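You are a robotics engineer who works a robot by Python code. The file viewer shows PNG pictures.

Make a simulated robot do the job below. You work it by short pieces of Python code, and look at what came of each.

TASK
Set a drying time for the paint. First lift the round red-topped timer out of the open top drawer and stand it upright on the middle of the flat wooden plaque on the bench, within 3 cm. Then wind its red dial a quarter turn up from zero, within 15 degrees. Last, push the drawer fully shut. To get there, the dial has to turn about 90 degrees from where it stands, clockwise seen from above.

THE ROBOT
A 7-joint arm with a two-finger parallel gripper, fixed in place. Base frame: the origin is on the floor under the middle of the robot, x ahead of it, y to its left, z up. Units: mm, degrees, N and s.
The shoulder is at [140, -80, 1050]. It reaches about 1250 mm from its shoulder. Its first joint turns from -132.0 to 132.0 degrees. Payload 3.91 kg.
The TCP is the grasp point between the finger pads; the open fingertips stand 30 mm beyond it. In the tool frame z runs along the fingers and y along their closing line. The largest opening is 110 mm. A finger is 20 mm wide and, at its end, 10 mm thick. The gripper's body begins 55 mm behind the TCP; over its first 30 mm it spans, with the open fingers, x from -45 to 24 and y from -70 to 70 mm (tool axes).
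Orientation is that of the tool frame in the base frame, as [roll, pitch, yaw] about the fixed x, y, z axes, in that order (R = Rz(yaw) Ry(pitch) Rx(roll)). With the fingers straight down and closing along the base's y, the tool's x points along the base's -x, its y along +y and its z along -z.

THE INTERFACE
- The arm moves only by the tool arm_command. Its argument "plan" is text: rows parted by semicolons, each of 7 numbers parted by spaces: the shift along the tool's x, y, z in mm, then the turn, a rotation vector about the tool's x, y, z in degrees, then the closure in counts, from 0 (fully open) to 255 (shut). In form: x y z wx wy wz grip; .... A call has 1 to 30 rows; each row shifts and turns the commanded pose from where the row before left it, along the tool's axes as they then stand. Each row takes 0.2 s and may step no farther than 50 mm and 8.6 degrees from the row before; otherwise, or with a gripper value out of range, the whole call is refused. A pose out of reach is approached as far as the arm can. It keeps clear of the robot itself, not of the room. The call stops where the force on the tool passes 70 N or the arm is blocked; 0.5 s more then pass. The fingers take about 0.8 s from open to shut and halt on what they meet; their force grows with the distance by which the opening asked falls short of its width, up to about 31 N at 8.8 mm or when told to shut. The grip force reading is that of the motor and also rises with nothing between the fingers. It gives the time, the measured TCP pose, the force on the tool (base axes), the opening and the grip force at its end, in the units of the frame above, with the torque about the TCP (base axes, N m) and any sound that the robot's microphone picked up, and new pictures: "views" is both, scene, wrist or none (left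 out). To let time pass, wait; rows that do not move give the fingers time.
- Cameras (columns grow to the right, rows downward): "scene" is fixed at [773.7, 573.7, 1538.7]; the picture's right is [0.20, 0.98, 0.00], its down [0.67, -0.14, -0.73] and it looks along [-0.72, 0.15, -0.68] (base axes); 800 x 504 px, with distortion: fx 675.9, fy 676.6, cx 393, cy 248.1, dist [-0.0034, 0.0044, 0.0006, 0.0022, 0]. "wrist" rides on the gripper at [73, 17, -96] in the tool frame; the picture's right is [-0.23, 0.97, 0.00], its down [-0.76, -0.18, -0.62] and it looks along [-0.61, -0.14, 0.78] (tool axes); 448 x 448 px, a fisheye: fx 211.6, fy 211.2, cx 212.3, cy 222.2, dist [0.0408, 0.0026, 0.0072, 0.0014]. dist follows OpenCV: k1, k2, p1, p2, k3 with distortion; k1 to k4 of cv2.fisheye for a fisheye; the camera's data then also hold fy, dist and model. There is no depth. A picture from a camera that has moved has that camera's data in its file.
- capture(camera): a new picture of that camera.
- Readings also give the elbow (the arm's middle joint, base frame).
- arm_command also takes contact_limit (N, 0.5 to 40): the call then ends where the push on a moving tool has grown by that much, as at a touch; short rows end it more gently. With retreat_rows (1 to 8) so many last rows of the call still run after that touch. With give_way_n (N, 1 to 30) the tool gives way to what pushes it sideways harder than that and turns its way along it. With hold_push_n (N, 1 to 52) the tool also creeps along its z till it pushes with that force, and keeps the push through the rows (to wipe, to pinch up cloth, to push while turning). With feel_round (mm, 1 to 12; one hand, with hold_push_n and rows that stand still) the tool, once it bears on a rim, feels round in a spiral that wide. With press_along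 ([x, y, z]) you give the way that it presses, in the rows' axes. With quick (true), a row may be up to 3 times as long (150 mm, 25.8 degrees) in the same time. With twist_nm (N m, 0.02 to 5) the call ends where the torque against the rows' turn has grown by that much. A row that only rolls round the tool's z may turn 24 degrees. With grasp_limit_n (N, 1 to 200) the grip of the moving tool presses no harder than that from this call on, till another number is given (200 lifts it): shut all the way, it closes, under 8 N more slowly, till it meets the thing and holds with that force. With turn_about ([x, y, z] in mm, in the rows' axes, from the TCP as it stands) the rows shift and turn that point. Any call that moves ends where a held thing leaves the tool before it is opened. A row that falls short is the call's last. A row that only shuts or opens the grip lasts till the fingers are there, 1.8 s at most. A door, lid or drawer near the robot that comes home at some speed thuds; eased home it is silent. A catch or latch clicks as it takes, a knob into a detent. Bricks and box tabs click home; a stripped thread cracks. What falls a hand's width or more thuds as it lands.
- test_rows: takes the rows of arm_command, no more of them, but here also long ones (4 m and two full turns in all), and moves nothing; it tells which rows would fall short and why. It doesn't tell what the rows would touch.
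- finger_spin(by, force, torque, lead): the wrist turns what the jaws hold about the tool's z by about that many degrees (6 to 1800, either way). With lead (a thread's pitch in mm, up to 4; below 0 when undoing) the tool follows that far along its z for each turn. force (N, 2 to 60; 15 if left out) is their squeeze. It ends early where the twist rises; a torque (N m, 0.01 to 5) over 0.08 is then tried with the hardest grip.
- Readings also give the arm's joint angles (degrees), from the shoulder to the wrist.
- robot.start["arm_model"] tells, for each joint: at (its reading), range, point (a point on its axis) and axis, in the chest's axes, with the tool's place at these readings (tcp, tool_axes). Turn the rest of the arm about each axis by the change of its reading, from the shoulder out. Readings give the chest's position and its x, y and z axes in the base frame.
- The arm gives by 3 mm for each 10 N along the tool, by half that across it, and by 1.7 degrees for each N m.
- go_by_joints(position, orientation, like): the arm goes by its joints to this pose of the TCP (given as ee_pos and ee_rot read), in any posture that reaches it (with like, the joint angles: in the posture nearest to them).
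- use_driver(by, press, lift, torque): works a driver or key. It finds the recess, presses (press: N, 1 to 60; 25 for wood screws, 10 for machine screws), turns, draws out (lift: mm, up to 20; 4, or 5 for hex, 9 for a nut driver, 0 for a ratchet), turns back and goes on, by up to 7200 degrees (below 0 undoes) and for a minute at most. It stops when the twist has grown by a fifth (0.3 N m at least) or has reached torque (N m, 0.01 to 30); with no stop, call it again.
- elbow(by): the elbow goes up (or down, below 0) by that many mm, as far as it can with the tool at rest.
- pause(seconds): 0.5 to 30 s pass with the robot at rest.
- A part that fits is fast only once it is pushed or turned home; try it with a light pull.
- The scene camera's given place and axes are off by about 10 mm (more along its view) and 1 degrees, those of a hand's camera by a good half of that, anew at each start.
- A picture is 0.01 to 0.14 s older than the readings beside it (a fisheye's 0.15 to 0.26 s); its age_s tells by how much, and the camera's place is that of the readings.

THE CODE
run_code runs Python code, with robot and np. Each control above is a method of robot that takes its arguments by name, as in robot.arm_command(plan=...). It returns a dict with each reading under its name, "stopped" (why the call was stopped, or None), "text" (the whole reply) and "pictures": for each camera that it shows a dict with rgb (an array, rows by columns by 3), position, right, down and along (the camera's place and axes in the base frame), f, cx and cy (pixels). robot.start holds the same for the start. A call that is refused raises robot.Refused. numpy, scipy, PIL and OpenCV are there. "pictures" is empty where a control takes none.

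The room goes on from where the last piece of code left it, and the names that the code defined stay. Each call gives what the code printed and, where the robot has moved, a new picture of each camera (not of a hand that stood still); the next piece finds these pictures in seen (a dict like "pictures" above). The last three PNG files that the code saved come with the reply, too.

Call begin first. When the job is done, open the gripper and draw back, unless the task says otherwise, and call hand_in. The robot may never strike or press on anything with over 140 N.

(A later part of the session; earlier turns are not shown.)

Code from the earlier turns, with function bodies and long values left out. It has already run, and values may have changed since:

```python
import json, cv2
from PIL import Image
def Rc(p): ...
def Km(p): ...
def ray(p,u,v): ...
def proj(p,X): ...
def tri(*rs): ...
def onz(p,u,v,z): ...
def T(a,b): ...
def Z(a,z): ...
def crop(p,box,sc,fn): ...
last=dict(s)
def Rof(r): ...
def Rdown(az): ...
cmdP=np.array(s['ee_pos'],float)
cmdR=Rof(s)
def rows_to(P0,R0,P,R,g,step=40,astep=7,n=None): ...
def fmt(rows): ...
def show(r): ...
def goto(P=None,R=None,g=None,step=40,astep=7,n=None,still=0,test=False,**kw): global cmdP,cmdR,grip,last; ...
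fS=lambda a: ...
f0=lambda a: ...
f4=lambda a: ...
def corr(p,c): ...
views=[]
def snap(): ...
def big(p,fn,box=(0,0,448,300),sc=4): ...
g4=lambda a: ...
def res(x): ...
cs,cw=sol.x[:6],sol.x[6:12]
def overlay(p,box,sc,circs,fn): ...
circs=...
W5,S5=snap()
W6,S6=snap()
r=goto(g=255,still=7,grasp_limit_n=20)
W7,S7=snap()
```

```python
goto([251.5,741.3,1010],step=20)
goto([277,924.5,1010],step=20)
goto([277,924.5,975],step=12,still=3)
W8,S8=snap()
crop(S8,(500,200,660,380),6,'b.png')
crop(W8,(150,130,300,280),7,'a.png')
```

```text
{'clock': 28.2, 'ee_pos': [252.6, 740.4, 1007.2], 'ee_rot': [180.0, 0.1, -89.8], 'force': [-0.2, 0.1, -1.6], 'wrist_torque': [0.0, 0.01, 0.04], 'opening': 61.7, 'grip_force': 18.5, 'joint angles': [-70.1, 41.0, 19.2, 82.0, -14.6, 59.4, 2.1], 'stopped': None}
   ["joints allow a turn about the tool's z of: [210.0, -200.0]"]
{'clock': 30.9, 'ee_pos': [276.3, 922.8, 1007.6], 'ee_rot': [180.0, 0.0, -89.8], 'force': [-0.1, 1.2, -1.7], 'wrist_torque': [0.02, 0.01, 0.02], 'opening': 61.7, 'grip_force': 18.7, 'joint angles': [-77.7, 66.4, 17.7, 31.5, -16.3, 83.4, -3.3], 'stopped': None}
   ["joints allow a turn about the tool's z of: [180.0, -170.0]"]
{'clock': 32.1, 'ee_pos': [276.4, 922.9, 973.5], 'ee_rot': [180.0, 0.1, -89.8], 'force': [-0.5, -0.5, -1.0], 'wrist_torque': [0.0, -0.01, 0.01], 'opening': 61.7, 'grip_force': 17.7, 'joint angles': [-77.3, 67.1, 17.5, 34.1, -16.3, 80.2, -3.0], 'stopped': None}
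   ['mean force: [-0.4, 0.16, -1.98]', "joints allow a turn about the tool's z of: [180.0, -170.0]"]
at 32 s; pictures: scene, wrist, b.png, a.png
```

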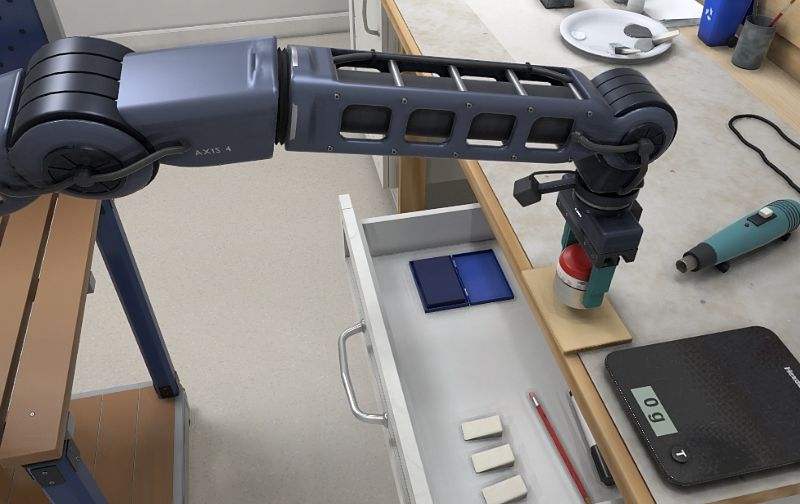

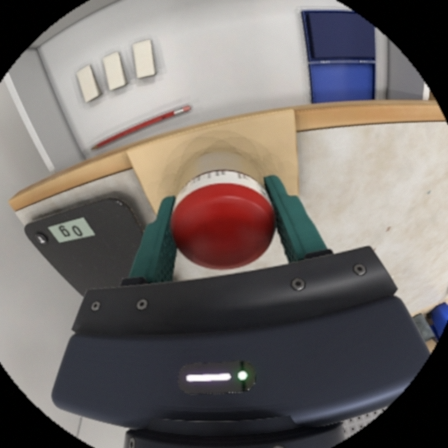

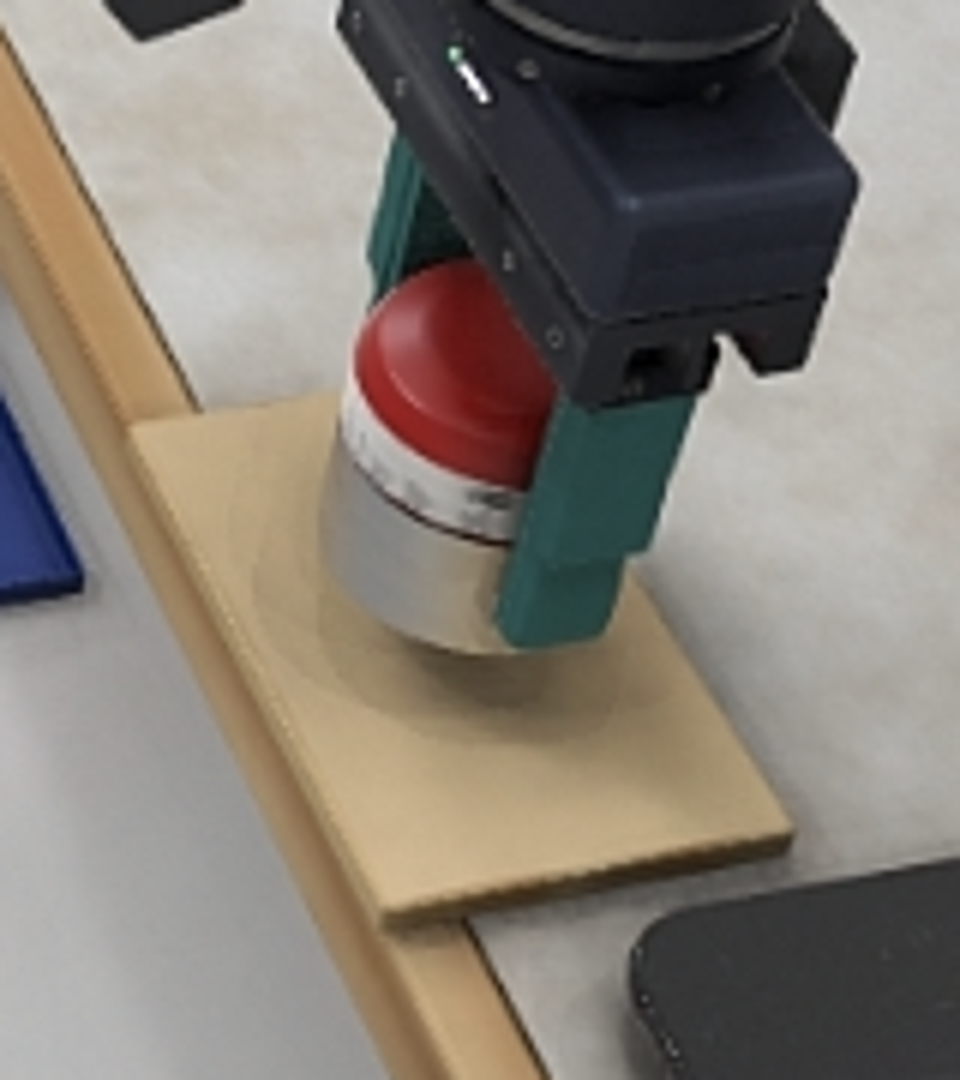

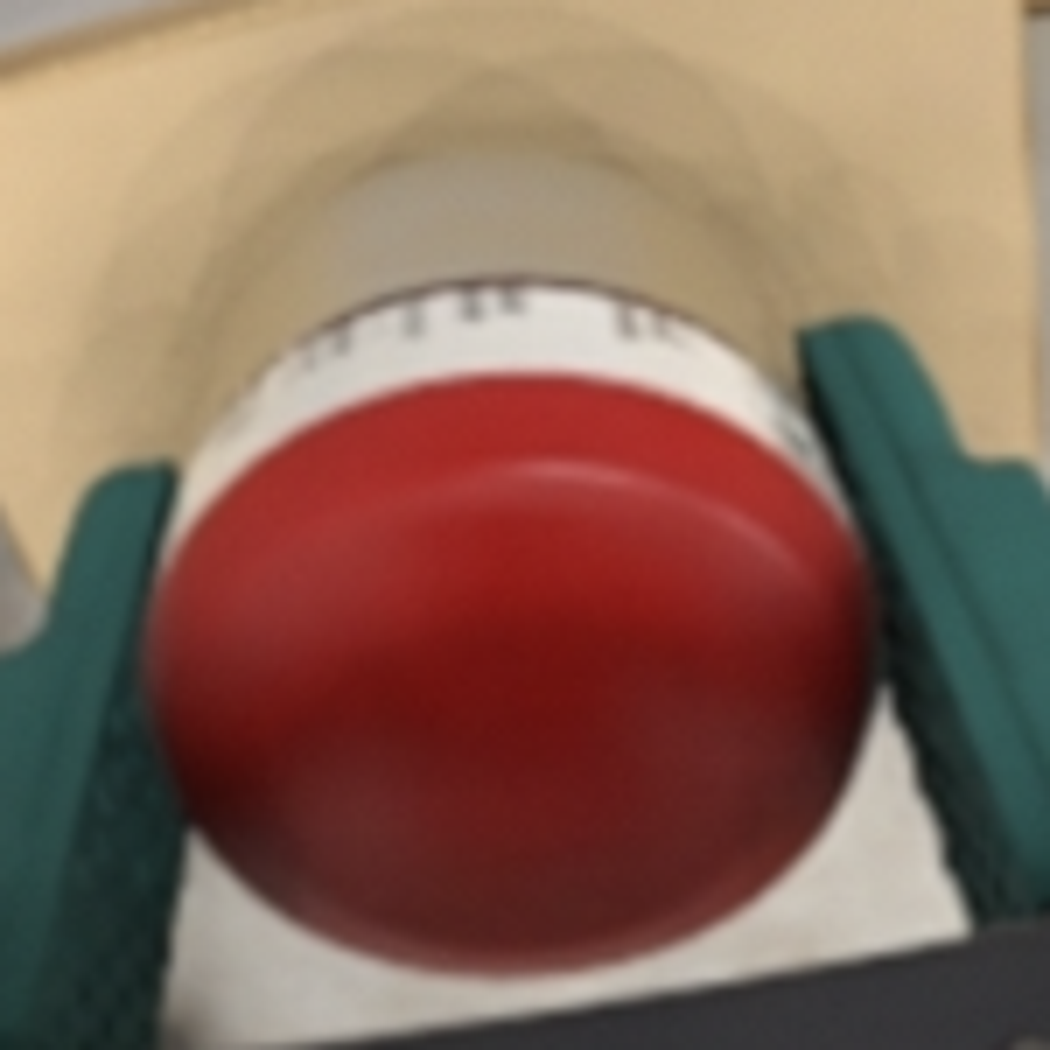

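```python
goto([277,924.5,990],step=12)
ims=[]
def tcrop(S,P,half=40,sc=7):
    u,v=proj(corr(S,cs),P)[0].round().astype(int)
    return cv2.resize(S['rgb'][v-half:v+half,u-half:u+half],None,fx=sc,fy=sc,interpolation=cv2.INTER_CUBIC)
insp={}
for az in (-45,0,45,-135,-180,-225):
    if az==-135: goto(R=Rdown(-45),astep=8)
    goto(R=Rdown(az),astep=8,still=2)
    w,sc=snap(); insp[az]=views[-1]
    ims.append(tcrop(sc,np.array(last['ee_pos'])-[0,0,20]))
Image.fromarray(np.vstack([np.hstack(ims[:3]),np.hstack(ims[3:])])).save('a.png')
```

```text
{'clock': 33.1, 'ee_pos': [276.4, 924.0, 988.1], 'ee_rot': [180.0, 0.0, -89.8], 'force': [0.2, 0.0, -1.8], 'wrist_torque': [-0.03, 0.02, 0.02], 'opening': 61.7, 'grip_force': 17.9, 'joint angles': [-77.5, 66.8, 17.5, 32.9, -16.2, 81.6, -3.2], 'stopped': None}
   ["joints allow a turn about the tool's z of: [180.0, -170.0]"]
{'clock': 34.8, 'ee_pos': [276.3, 923.8, 988.1], 'ee_rot': [180.0, 0.0, -45.1], 'force': [0.1, -0.5, -1.8], 'wrist_torque': [-0.03, 0.03, -0.01], 'opening': 61.7, 'grip_force': 18.1, 'joint angles': [-76.1, 67.2, 23.0, 33.1, -21.3, 82.0, -46.4], 'stopped': None}
   ['mean force: [-0.11, -0.03, -2.19]', "joints allow a turn about the tool's z of: [230.0, -130.0]"]
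{'clock': 36.7, 'ee_pos': [276.7, 922.6, 988.4], 'ee_rot': [180.0, -0.1, -0.1], 'force': [0.3, -1.0, -1.7], 'wrist_torque': [0.02, 0.02, -0.02], 'opening': 61.7, 'grip_force': 18.3, 'joint angles': [-74.8, 67.9, 28.3, 32.8, -26.3, 82.8, -90.1], 'stopped': None}
   ['mean force: [-0.1, 0.48, -1.5]', "joints allow a turn about the tool's z of: [270.0, -80.0]"]
{'clock': 38.4, 'ee_pos': [277.0, 923.0, 988.0], 'ee_rot': [179.8, 0.0, 44.7], 'force': [0.2, -0.1, -1.8], 'wrist_torque': [-0.03, 0.01, 0.01], 'opening': 61.7, 'grip_force': 18.8, 'joint angles': [-73.7, 68.7, 33.2, 32.5, -31.0, 83.7, -133.7], 'stopped': None}
   ['mean force: [-0.27, 0.11, -1.53]', "joints allow a turn about the tool's z of: [320.0, -40.0]"]
{'clock': 41.5, 'ee_pos': [277.0, 923.4, 988.1], 'ee_rot': [180.0, 0.0, -44.9], 'force': [0.3, 0.1, -1.8], 'wrist_torque': [-0.02, 0.02, 0.02], 'opening': 61.7, 'grip_force': 18.3, 'joint angles': [-76.5, 67.2, 21.6, 32.8, -20.0, 82.0, -47.1], 'stopped': None}
   ["joints allow a turn about the tool's z of: [230.0, -130.0]"]
{'clock': 44.4, 'ee_pos': [277.1, 923.7, 988.6], 'ee_rot': [179.9, -0.1, -134.8], 'force': [-0.5, 0.0, -1.0], 'wrist_torque': [-0.01, 0.01, 0.01], 'opening': 61.7, 'grip_force': 18.3, 'joint angles': [-79.7, 66.5, 9.3, 32.6, -8.5, 81.4, 39.5], 'stopped': None}
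   ['mean force: [-0.14, 0.25, -1.76]', "joints allow a turn about the tool's z of: [140.0, -220.0]"]
{'clock': 46.4, 'ee_pos': [276.9, 923.4, 988.4], 'ee_rot': [-179.9, 0.0, -179.8], 'force': [0.8, 0.3, -1.2], 'wrist_torque': [0.03, 0.0, -0.01], 'opening': 61.7, 'grip_force': 18.4, 'joint angles': [-81.4, 66.3, 3.0, 32.7, -2.7, 81.2, 82.9], 'stopped': None}
   ['mean force: [0.06, 0.22, -2.02]', "joints allow a turn about the tool's z of: [90.0, -260.0]"]
{'clock': 48.4, 'ee_pos': [277.1, 923.3, 988.4], 'ee_rot': [-179.9, 0.3, 135.1], 'force': [-0.4, 0.4, -2.0], 'wrist_torque': [0.01, 0.0, -0.03], 'opening': 61.7, 'grip_force': 17.9, 'joint angles': [-82.6, 66.3, -1.2, 32.6, 0.8, 81.3, 127.0], 'stopped': None}
   ['mean force: [0.14, 0.03, -1.57]', "joints allow a turn about the tool's z of: [50.0, -310.0]"]
at 48 s; pictures: scene, wrist, a.png
```

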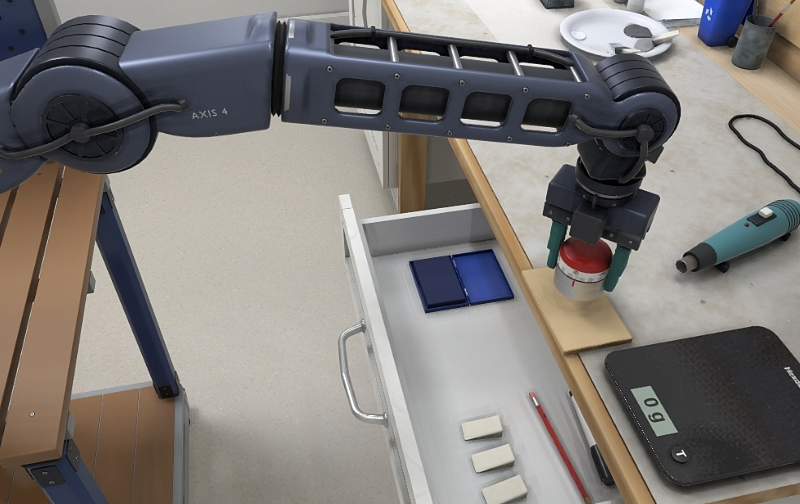

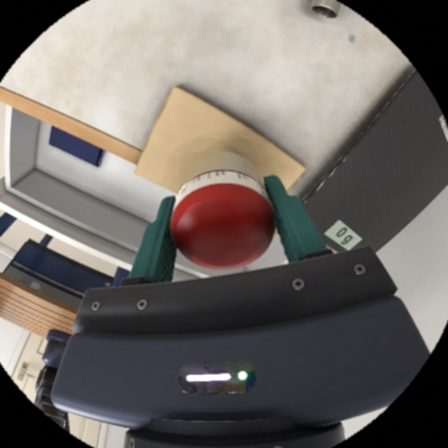

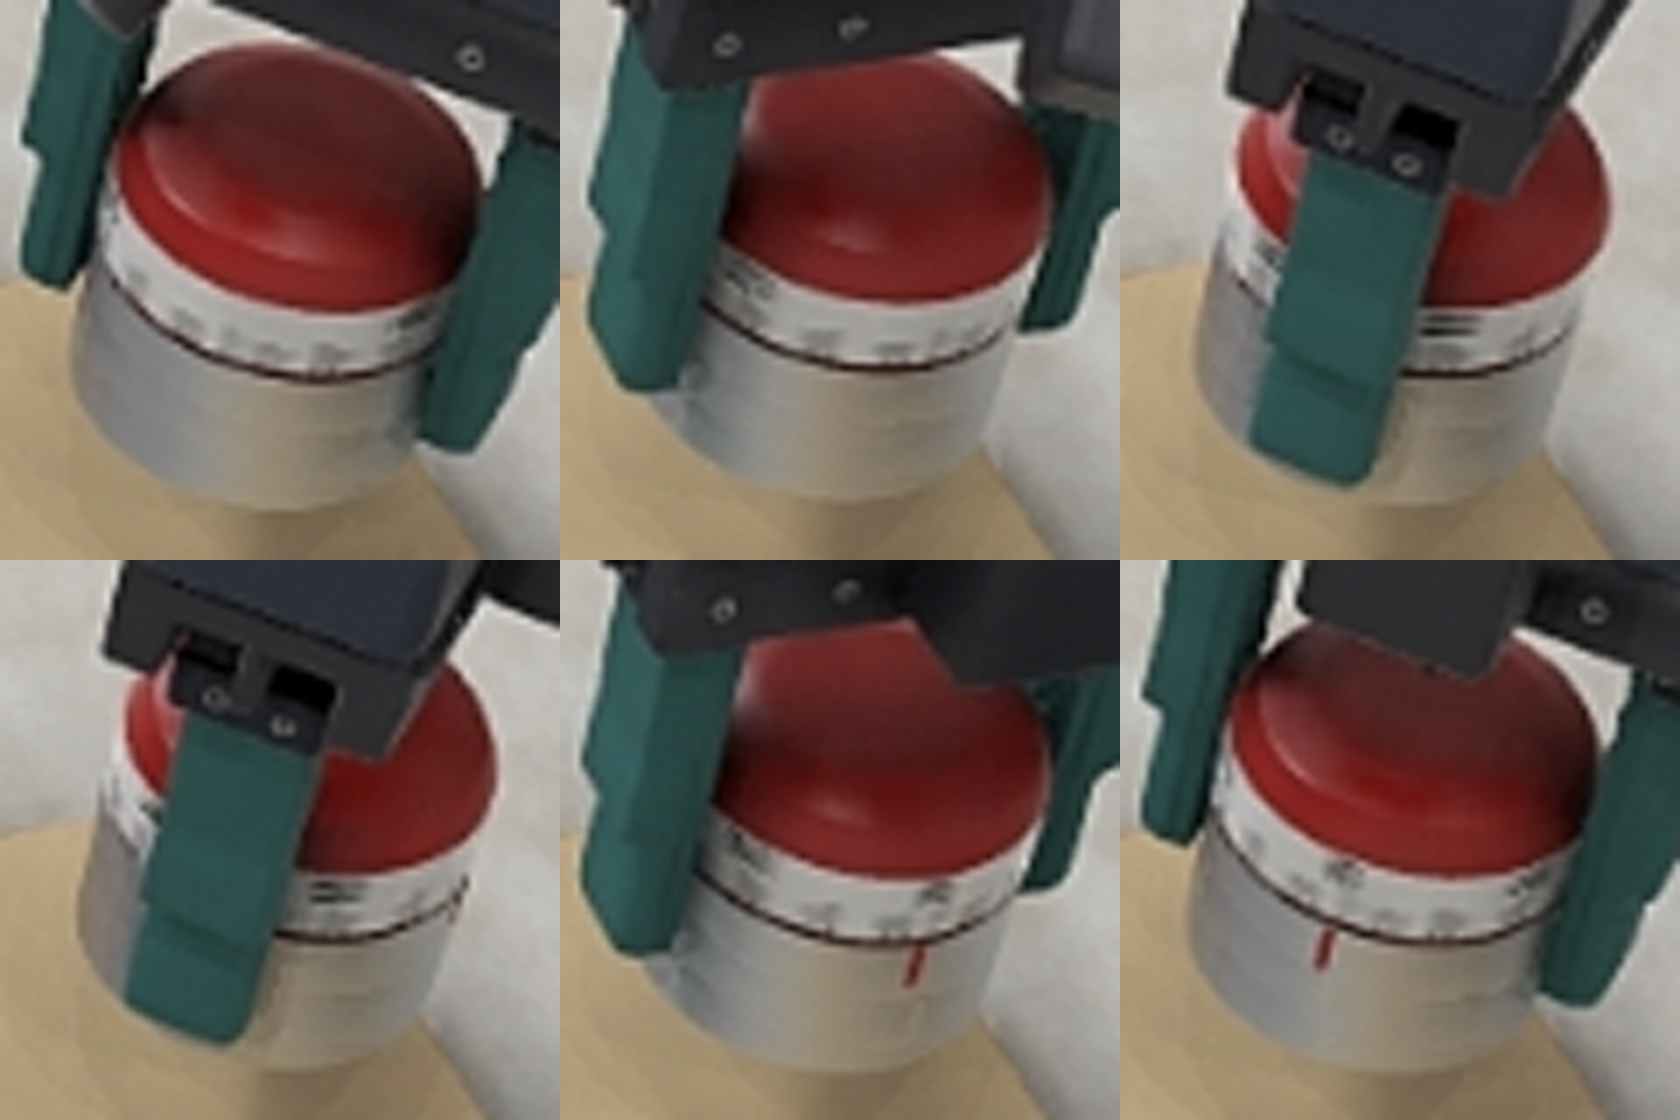

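```python
goto([277,925,970],Rdown(-210),step=8,astep=6)
goto([277,925,962],step=4,contact_limit=4)
r=goto([277,925,945],step=1.5,contact_limit=4)
r=robot.pause(seconds=0.6);last=r;show(r)
w,sc=snap()
Image.fromarray(tcrop(sc,np.array(last['ee_pos'])-[0,0,20],70,7)).save('a.png')
```

```text
{'clock': 49.6, 'ee_pos': [276.3, 924.2, 968.3], 'ee_rot': [-179.7, 0.1, 149.8], 'force': [-0.1, -0.1, -1.1], 'wrist_torque': [0.0, 0.03, 0.01], 'opening': 61.7, 'grip_force': 18.2, 'joint angles': [-82.0, 66.8, 0.9, 33.8, -0.8, 79.5, 112.7], 'stopped': None}
   ["joints allow a turn about the tool's z of: [60.0, -290.0]"]
{'clock': 50.6, 'ee_pos': [276.0, 925.5, 960.2], 'ee_rot': [-179.7, 0.1, 149.8], 'force': [-0.3, 0.1, -1.6], 'wrist_torque': [0.02, 0.02, 0.03], 'opening': 61.7, 'grip_force': 17.7, 'joint angles': [-82.0, 67.2, 0.9, 34.1, -0.8, 78.9, 112.7], 'stopped': None}
   ["joints allow a turn about the tool's z of: [60.0, -300.0]"]
{'clock': 52.5, 'ee_pos': [277.1, 924.8, 954.8], 'ee_rot': [-179.7, 0.2, 149.8], 'force': [0.4, -0.2, -0.7], 'wrist_torque': [-0.03, 0.02, 0.05], 'opening': 61.7, 'grip_force': 18.5, 'joint angles': [-82.0, 67.3, 0.9, 34.5, -0.8, 78.5, 112.7], 'stopped': "stopped in row 7: the force on the tool changed by as much as was asked; the commanded pose now lies on the row's line, as far along as the tool got"}
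   ["joints allow a turn about the tool's z of: [60.0, -300.0]", "stopped in row 7: the force on the tool changed by as much as was asked; the commanded pose now lies on the row's line, as far along as the tool got"]
{'clock': 53.1, 'ee_pos': [277.1, 924.9, 954.8], 'ee_rot': [-179.7, 0.1, 149.8], 'force': [0.0, -0.2, -2.5], 'wrist_torque': [-0.01, 0.02, 0.0], 'opening': 61.7, 'grip_force': 18.3, 'joint angles': [-82.0, 67.3, 0.9, 34.5, -0.8, 78.5, 112.7], 'stopped': None}
   ['mean force: [-0.29, 0.13, -1.44]']
at 53 s; pictures: scene, wrist, a.png
```

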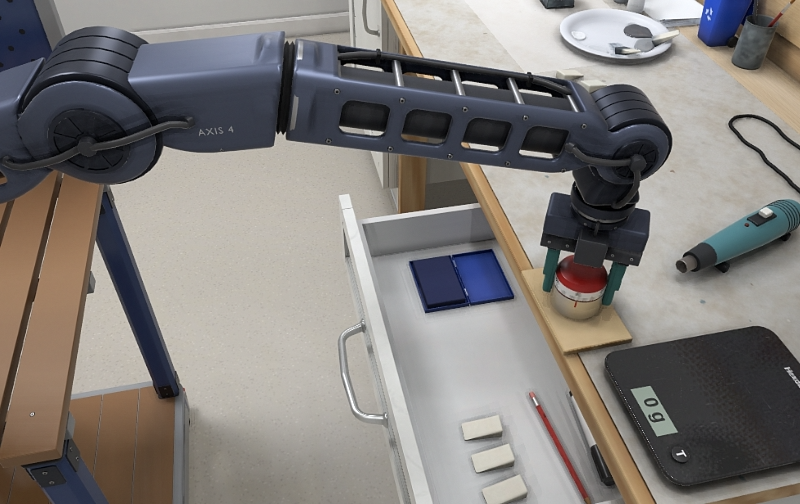

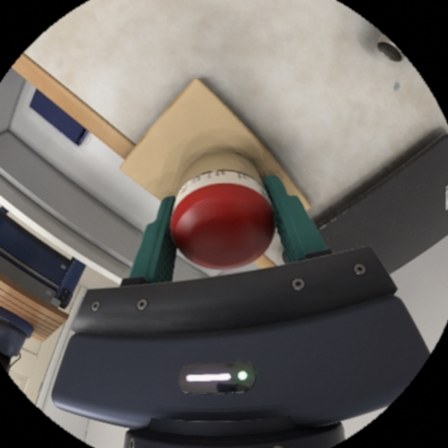

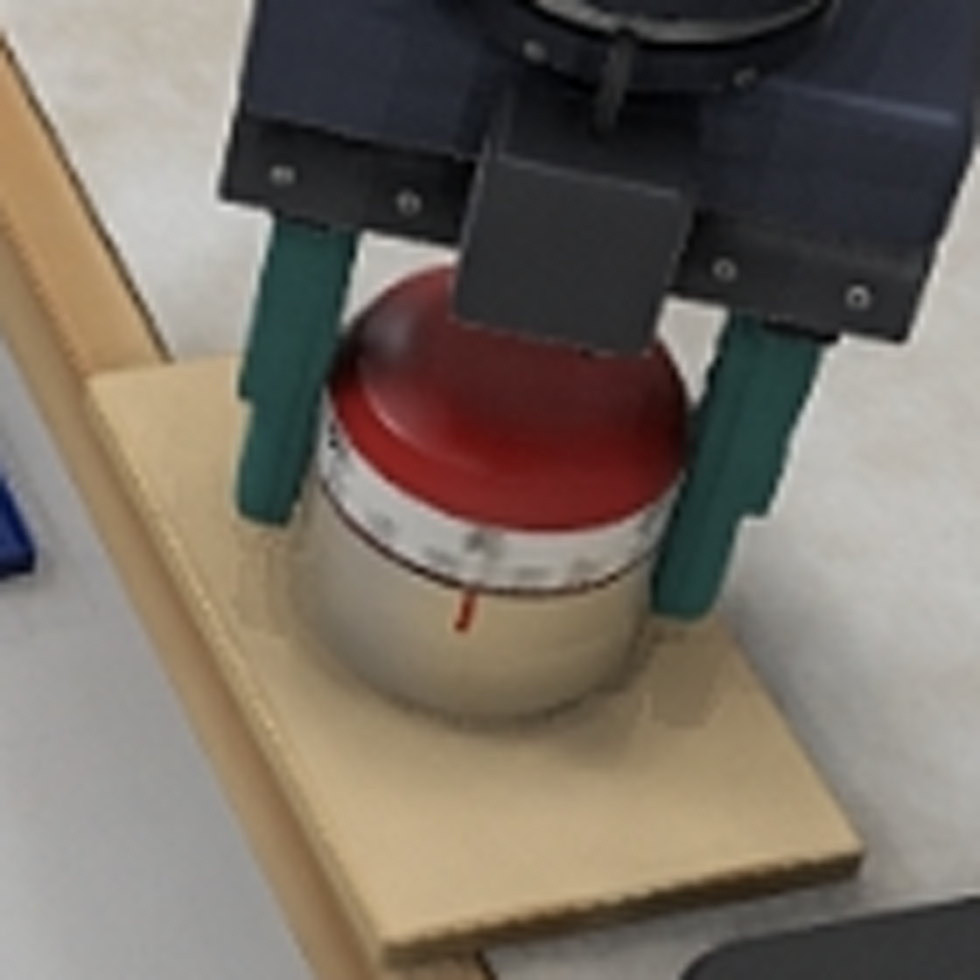

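```python
r=goto(cmdP-[0,0,1.3],n=2,still=4)
r=goto(g=80,still=4)
r=goto(g=0,still=2)
goto([277,925,1010],step=12)
goto([277,925,1010],Rdown(-90),astep=8,still=2)
W9,S9=snap()
c=(277,924.5)
def timer_c(c,z0=905): return [(*c,z0+62,18,(255,255,0)),(*c,z0+50,31,(0,255,0)),(*c,z0+34,31,(0,0,255)),(*c,z0,31,(255,0,255))]
overlay(corr(S9,cs),(510,230,650,370),7,timer_c(c),'a.png')
overlay(corr(W9,cw),(110,80,340,280),5,timer_c(c),'b.png')
```

```text
{'clock': 54.4, 'ee_pos': [277.0, 924.9, 954.7], 'ee_rot': [-179.8, 0.2, 149.8], 'force': [0.0, 0.1, 0.8], 'wrist_torque': [0.0, -0.06, -0.04], 'opening': 61.7, 'grip_force': 18.0, 'joint angles': [-82.0, 67.3, 0.9, 34.4, -0.9, 78.5, 112.8], 'stopped': None}
   ['mean force: [-0.17, 0.05, 0.29]', "joints allow a turn about the tool's z of: [60.0, -300.0]"]
{'clock': 55.8, 'ee_pos': [275.9, 924.0, 954.5], 'ee_rot': [-179.8, 0.2, 149.8], 'force': [0.3, 0.2, -0.4], 'wrist_torque': [-0.02, -0.01, -0.02], 'opening': 75.9, 'grip_force': 0.1, 'joint angles': [-82.0, 67.3, 0.8, 34.5, -0.9, 78.4, 112.8], 'stopped': None}
   ['mean force: [-0.16, 0.18, 0.27]', "joints allow a turn about the tool's z of: [60.0, -300.0]"]
{'clock': 57.0, 'ee_pos': [275.9, 924.1, 954.2], 'ee_rot': [-179.7, 0.2, 149.8], 'force': [-0.4, -1.0, -0.1], 'wrist_torque': [-0.03, -0.02, -0.04], 'opening': 109.6, 'grip_force': 0.0, 'joint angles': [-82.0, 67.4, 0.9, 34.4, -0.9, 78.4, 112.8], 'stopped': None}
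   ['mean force: [0.21, -0.09, 0.04]', "joints allow a turn about the tool's z of: [60.0, -300.0]"]
{'clock': 58.6, 'ee_pos': [275.4, 923.6, 1009.4], 'ee_rot': [-179.8, 0.2, 149.8], 'force': [0.1, 0.7, 0.3], 'wrist_torque': [-0.01, -0.01, 0.01], 'opening': 109.6, 'grip_force': 0.0, 'joint angles': [-82.1, 66.2, 0.8, 30.3, -0.8, 83.7, 112.7], 'stopped': None}
   ["joints allow a turn about the tool's z of: [60.0, -290.0]"]
{'clock': 62.3, 'ee_pos': [276.3, 924.5, 1009.0], 'ee_rot': [-179.9, 0.2, -89.8], 'force': [0.0, -0.1, -0.5], 'wrist_torque': [0.0, 0.0, 0.02], 'opening': 109.6, 'grip_force': 0.0, 'joint angles': [-78.3, 66.3, 15.7, 31.2, -14.5, 83.3, -3.9], 'stopped': None}
   ['mean force: [0.09, 0.33, -0.06]', "joints allow a turn about the tool's z of: [180.0, -170.0]"]
at 62 s; pictures: scene, wrist, a.png, b.png
```

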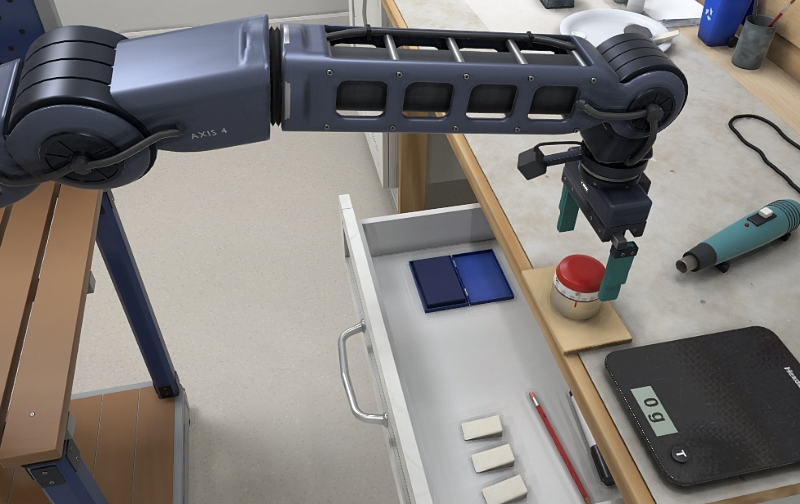

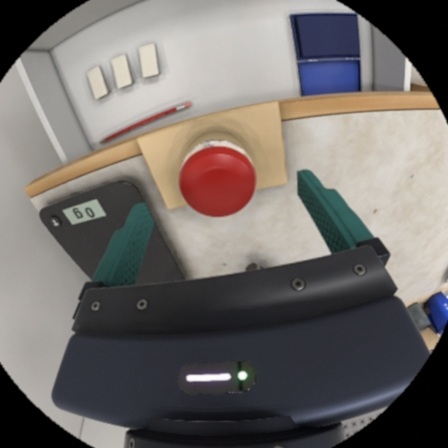

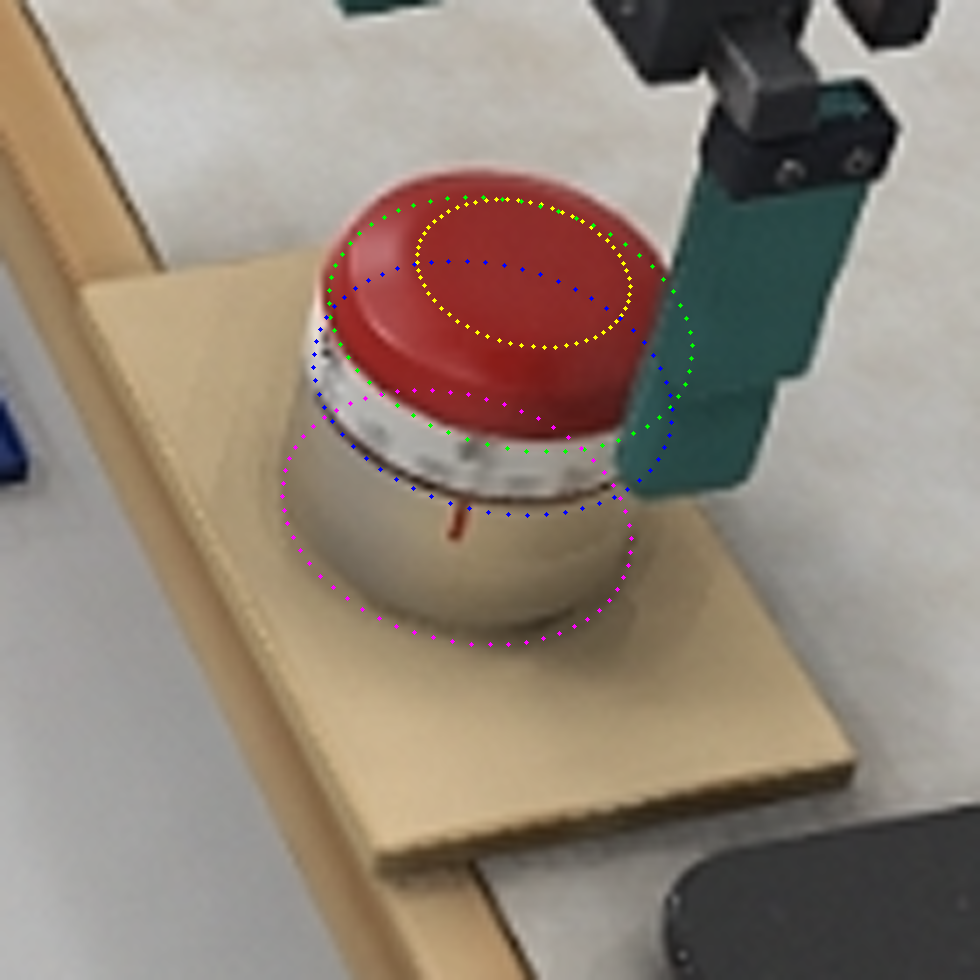

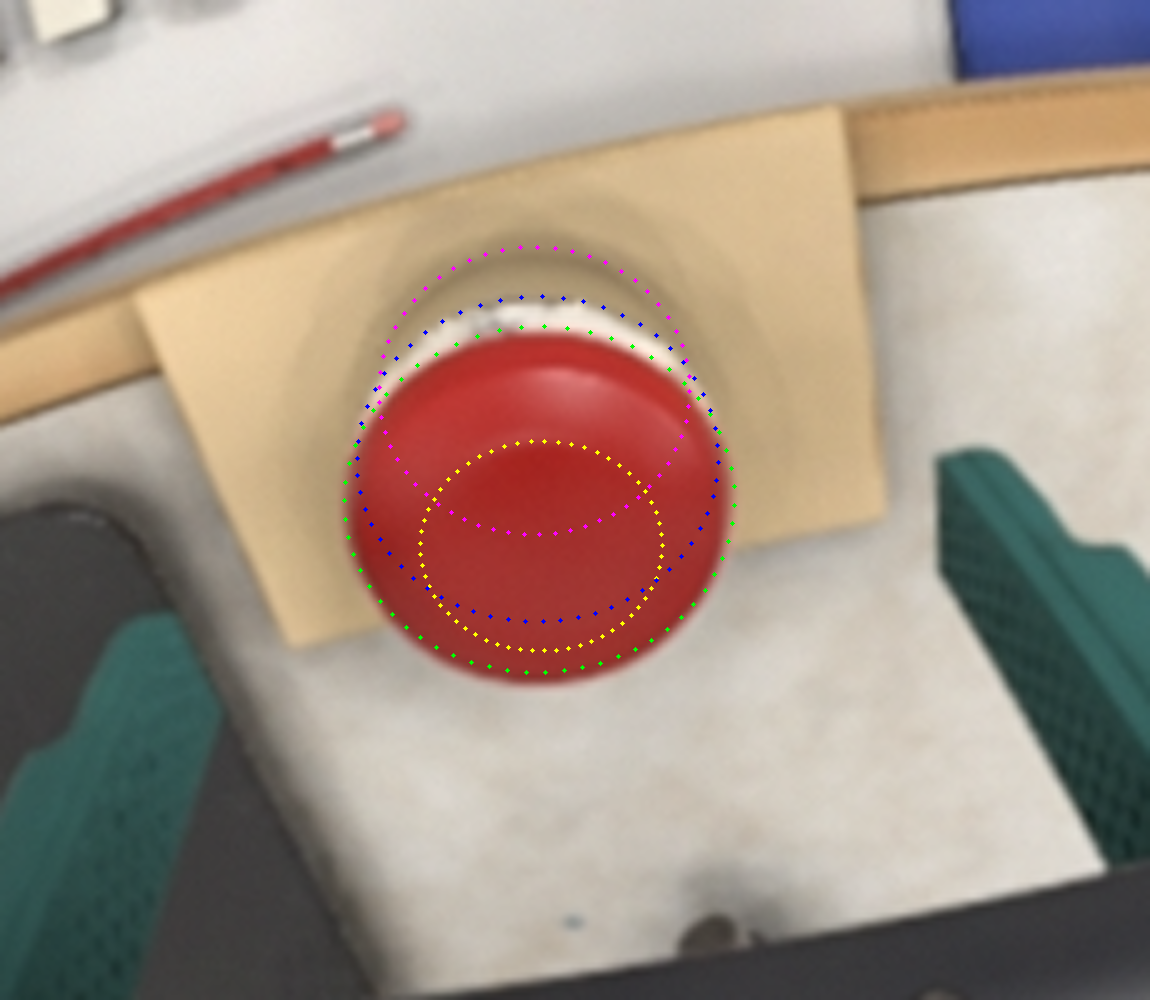

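```python
goto([276.6,925.3,974.5],step=8,contact_limit=5)
goto(g=85,still=3)
r=goto(g=255,still=7,grasp_limit_n=28)
W10,S10=snap()
Image.fromarray(tcrop(S10,[276,924,945],60,8)).save('a.png')
crop(W10,(150,130,300,280),7,'b.png')
```

```text
{'clock': 64.2, 'ee_pos': [275.8, 925.8, 974.2], 'ee_rot': [-179.8, 0.2, -90.0], 'force': [0.9, 0.2, 0.7], 'wrist_torque': [-0.01, -0.02, 0.01], 'opening': 109.6, 'grip_force': 0.2, 'joint angles': [-78.0, 67.1, 15.5, 33.7, -14.5, 80.1, -3.5], 'stopped': None}
   ["joints allow a turn about the tool's z of: [180.0, -170.0]"]
{'clock': 66.6, 'ee_pos': [274.8, 924.2, 973.7], 'ee_rot': [-179.8, 0.1, -90.0], 'force': [0.3, 0.2, 0.2], 'wrist_torque': [-0.02, 0.04, 0.02], 'opening': 73.4, 'grip_force': 0.1, 'joint angles': [-78.0, 66.9, 15.5, 34.1, -14.5, 80.0, -3.4], 'stopped': None}
   ['mean force: [0.28, -0.05, -0.05]', "joints allow a turn about the tool's z of: [180.0, -170.0]"]
{'clock': 69.2, 'ee_pos': [274.9, 924.4, 973.8], 'ee_rot': [-179.9, 0.1, -89.7], 'force': [-0.3, -0.5, 0.7], 'wrist_torque': [0.01, 0.04, 0.02], 'opening': 60.7, 'grip_force': 31.1, 'joint angles': [-78.0, 67.0, 15.5, 33.9, -14.5, 80.1, -3.5], 'stopped': None}
   ['mean force: [0.06, -0.07, -0.1]', "joints allow a turn about the tool's z of: [180.0, -170.0]"]
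at 69 s; pictures: scene, wrist, a.png, b.png
```

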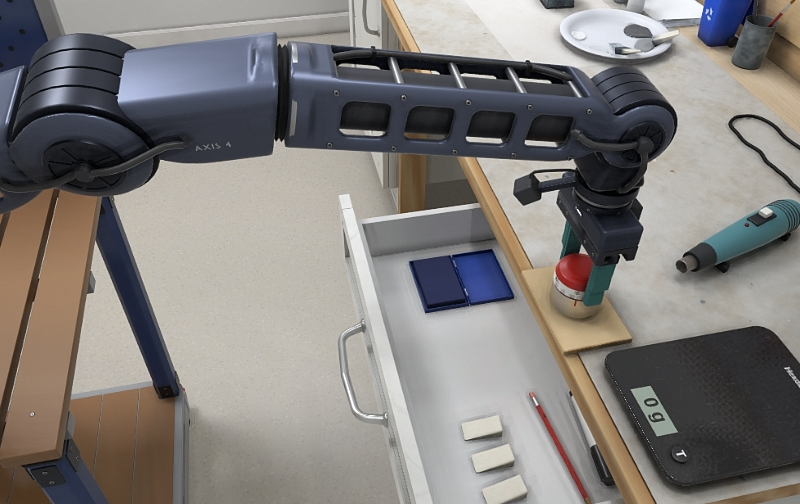

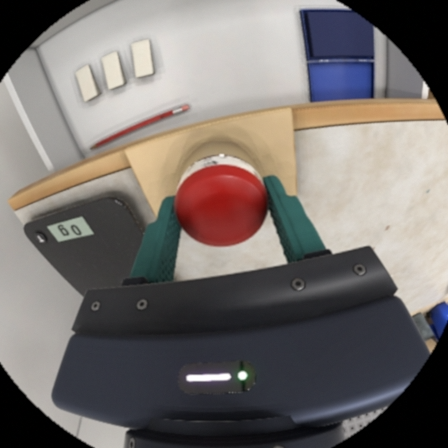

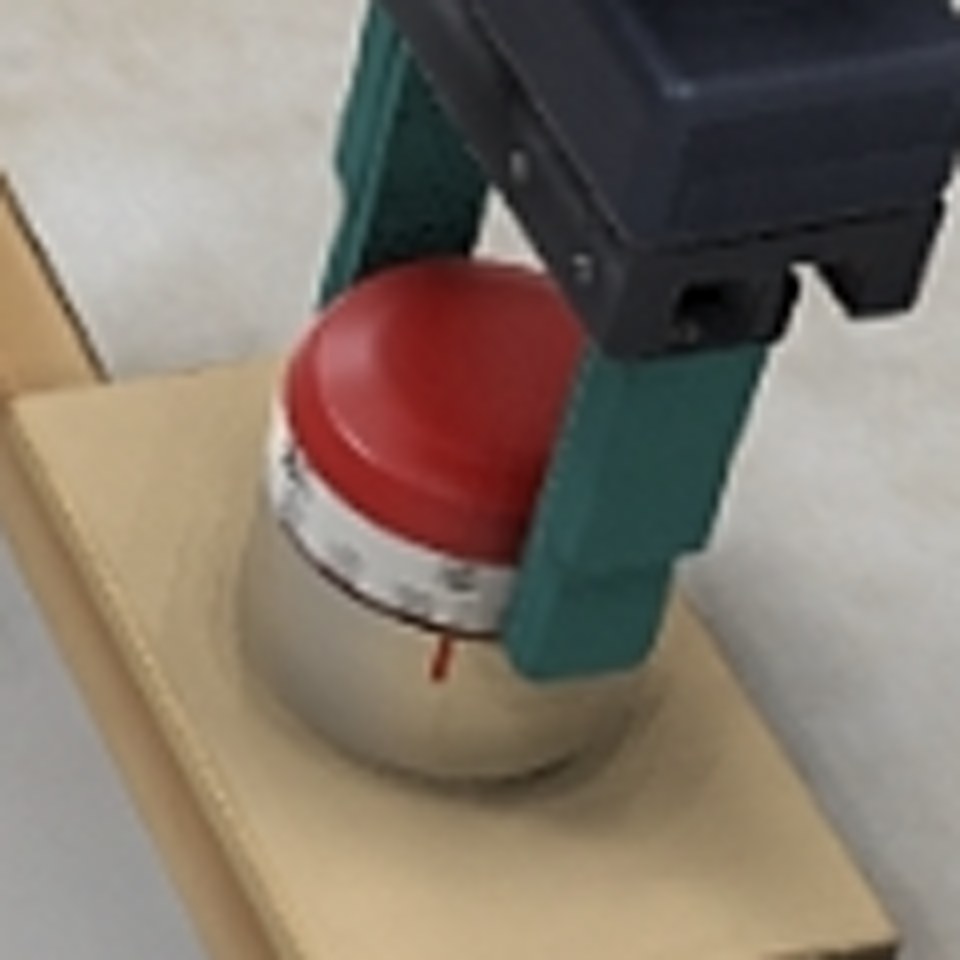

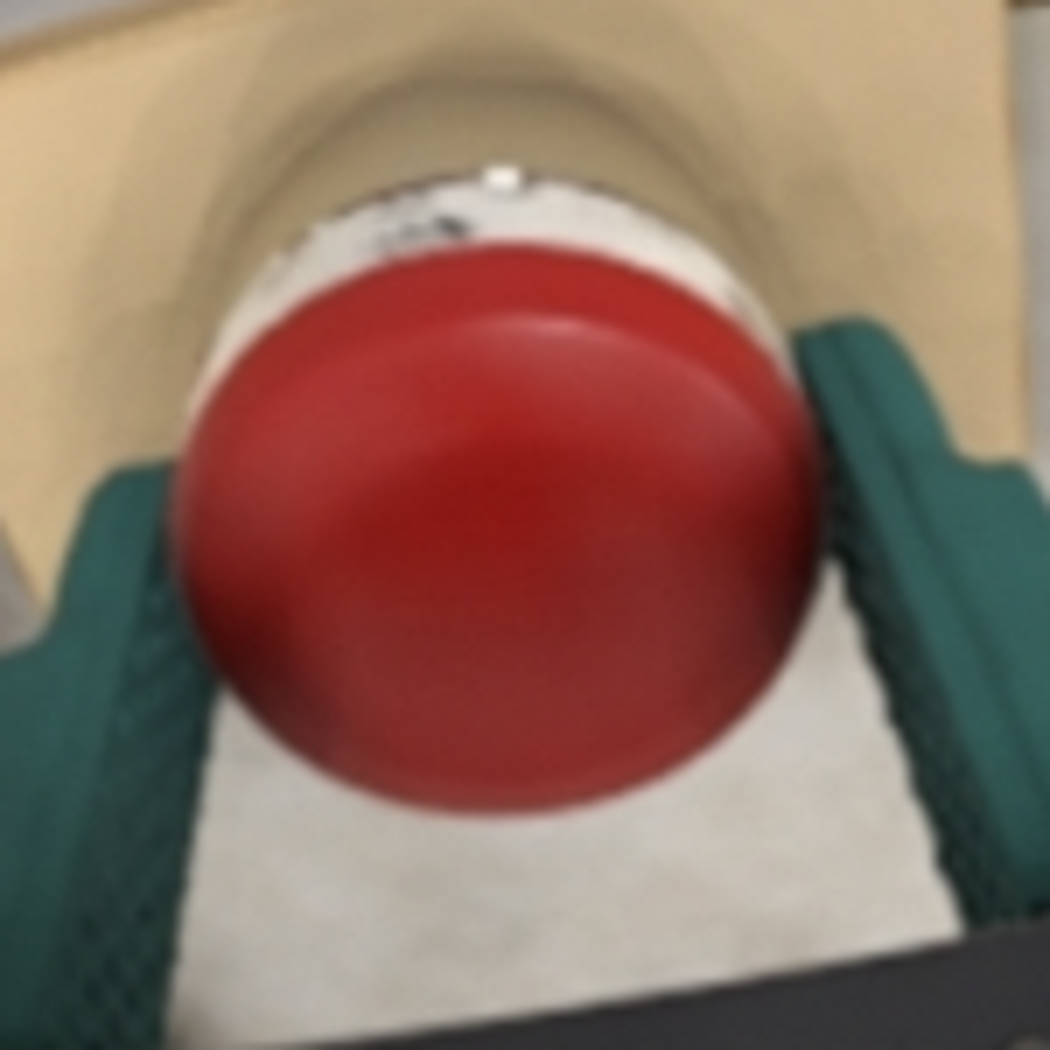

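```python
goto(g=85,still=3)
goto(cmdP+[0.6,0,3.6],n=2,still=2)
r=goto(g=255,still=7,grasp_limit_n=28)
W11,S11=snap(); r11=r
Image.fromarray(tcrop(S11,[276,924,945],60,8)).save('a.png')
crop(W11,(150,130,300,280),7,'b.png')
```

```text
{'clock': 70.4, 'ee_pos': [277.2, 924.3, 975.5], 'ee_rot': [-179.9, 0.1, -89.7], 'force': [-0.5, 0.5, 0.4], 'wrist_torque': [-0.02, 0.03, -0.02], 'opening': 73.4, 'grip_force': 0.1, 'joint angles': [-78.0, 67.0, 15.5, 33.8, -14.5, 80.2, -3.5], 'stopped': None}
   ['mean force: [-0.01, -0.39, -0.66]', "joints allow a turn about the tool's z of: [180.0, -170.0]"]
{'clock': 71.3, 'ee_pos': [275.8, 923.8, 977.2], 'ee_rot': [-179.9, 0.1, -89.7], 'force': [0.1, -0.5, -1.0], 'wrist_torque': [0.0, 0.0, -0.03], 'opening': 73.4, 'grip_force': 0.0, 'joint angles': [-78.0, 66.9, 15.5, 33.6, -14.5, 80.5, -3.6], 'stopped': None}
   ['mean force: [0.07, 0.45, 0.44]', "joints allow a turn about the tool's z of: [180.0, -170.0]"]
{'clock': 73.5, 'ee_pos': [275.8, 924.1, 977.2], 'ee_rot': [-179.8, 0.1, -89.7], 'force': [-0.2, -0.1, -0.1], 'wrist_torque': [-0.01, 0.03, 0.0], 'opening': 60.7, 'grip_force': 31.3, 'joint angles': [-78.0, 67.0, 15.5, 33.4, -14.5, 80.6, -3.6], 'stopped': None}
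   ['mean force: [-0.26, -0.03, 0.14]', "joints allow a turn about the tool's z of: [180.0, -170.0]"]
at 74 s; pictures: scene, wrist, a.png, b.png
```

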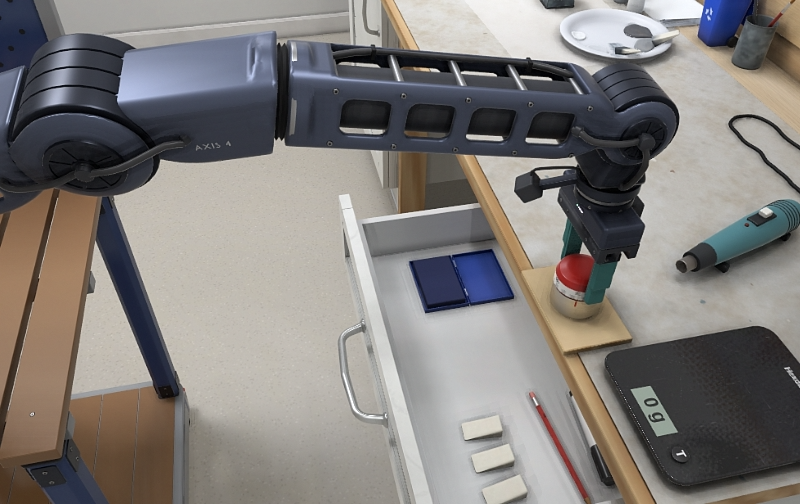

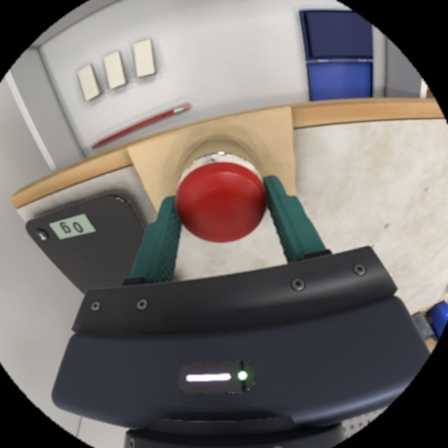

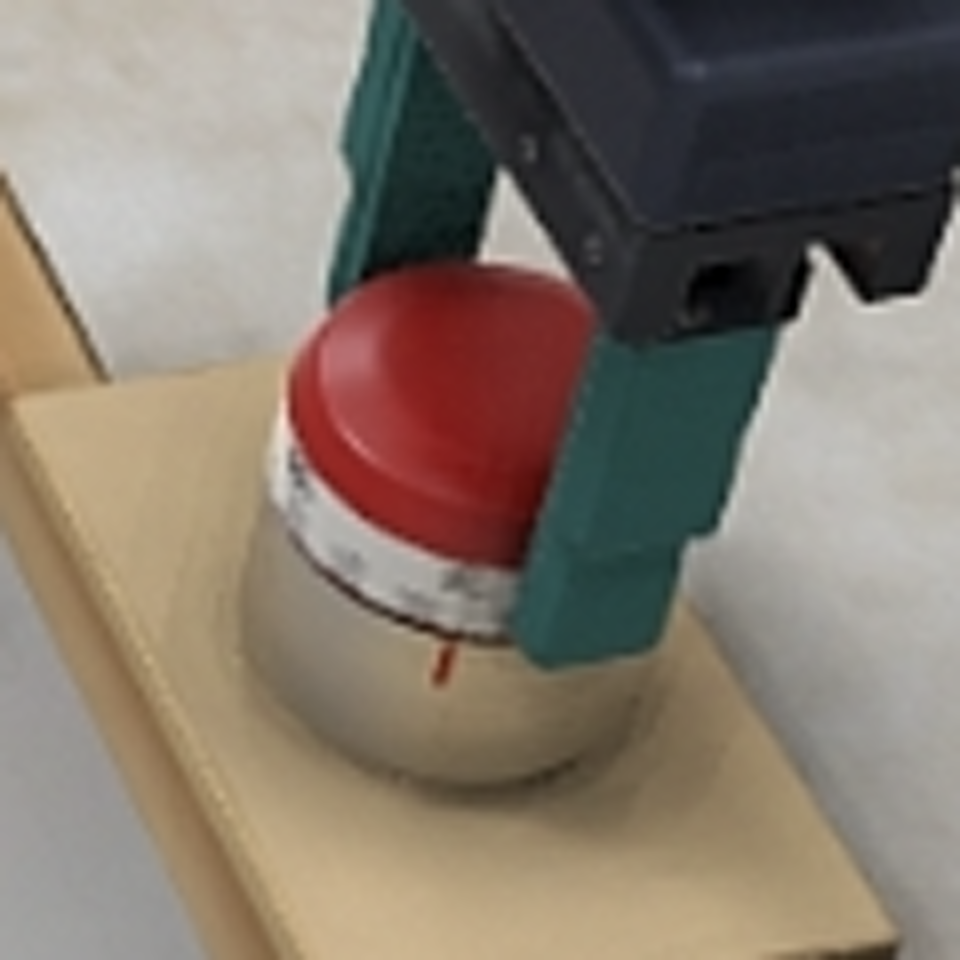

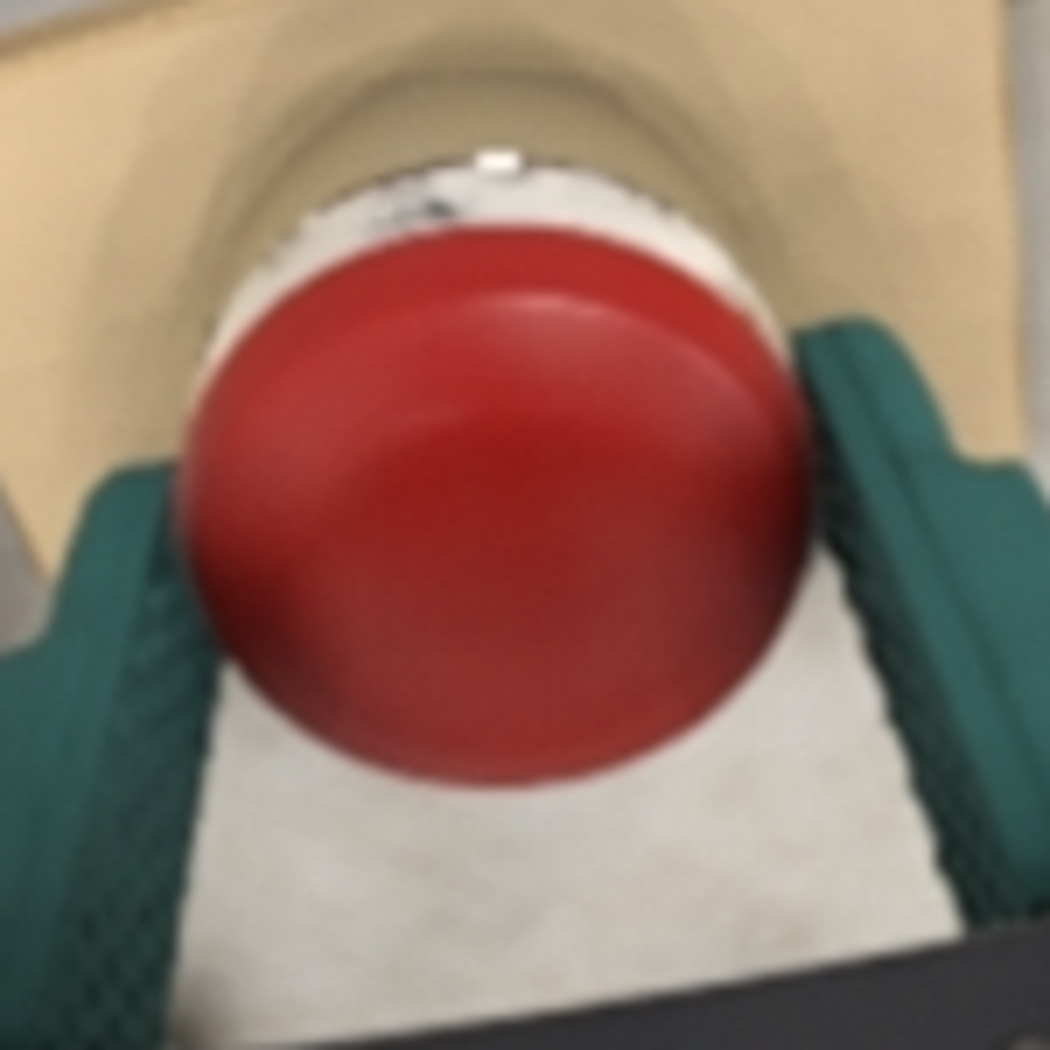

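```python
def raw(rows,**kw):
    global last,cmdP,cmdR
    r=robot.arm_command(plan=fmt(rows),**kw); last=r; cmdP=np.array(r['ee_pos'],float); cmdR=Rof(r); show(r); return r
r=raw([[0,0,0,0,0,0,255]]*6,hold_push_n=12)
r=raw([[0,0,0,0,0,3,255]]*5+[[0,0,0,0,0,0,255]]*3,hold_push_n=12,twist_nm=0.6)
W12,S12=snap()
Image.fromarray(tcrop(S12,[276,924,945],60,8)).save('a.png')
crop(W12,(150,130,300,280),7,'b.png')
```

```text
{'clock': 74.9, 'ee_pos': [275.8, 924.1, 976.9], 'ee_rot': [-179.8, 0.2, -89.8], 'force': [0.7, -0.9, 11.6], 'wrist_torque': [-0.12, -0.01, -0.02], 'opening': 60.7, 'grip_force': 30.4, 'joint angles': [-78.0, 67.1, 15.4, 33.3, -14.5, 80.5, -3.6], 'stopped': None}
   ['mean force: [-0.36, -0.3, 10.13]', "joints allow a turn about the tool's z of: [180.0, -170.0]"]
{'clock': 76.7, 'ee_pos': [276.1, 924.0, 976.9], 'ee_rot': [-180.0, 0.2, -104.7], 'force': [-1.9, -0.4, 12.4], 'wrist_torque': [-0.1, 0.0, 0.03], 'opening': 60.7, 'grip_force': 31.2, 'joint angles': [-78.6, 66.9, 13.3, 33.5, -12.5, 80.2, 10.7], 'stopped': None}
   ['mean force: [-0.99, 0.41, 11.67]', "joints allow a turn about the tool's z of: [170.0, -190.0]"]
at 77 s; pictures: scene, wrist, a.png, b.png
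```

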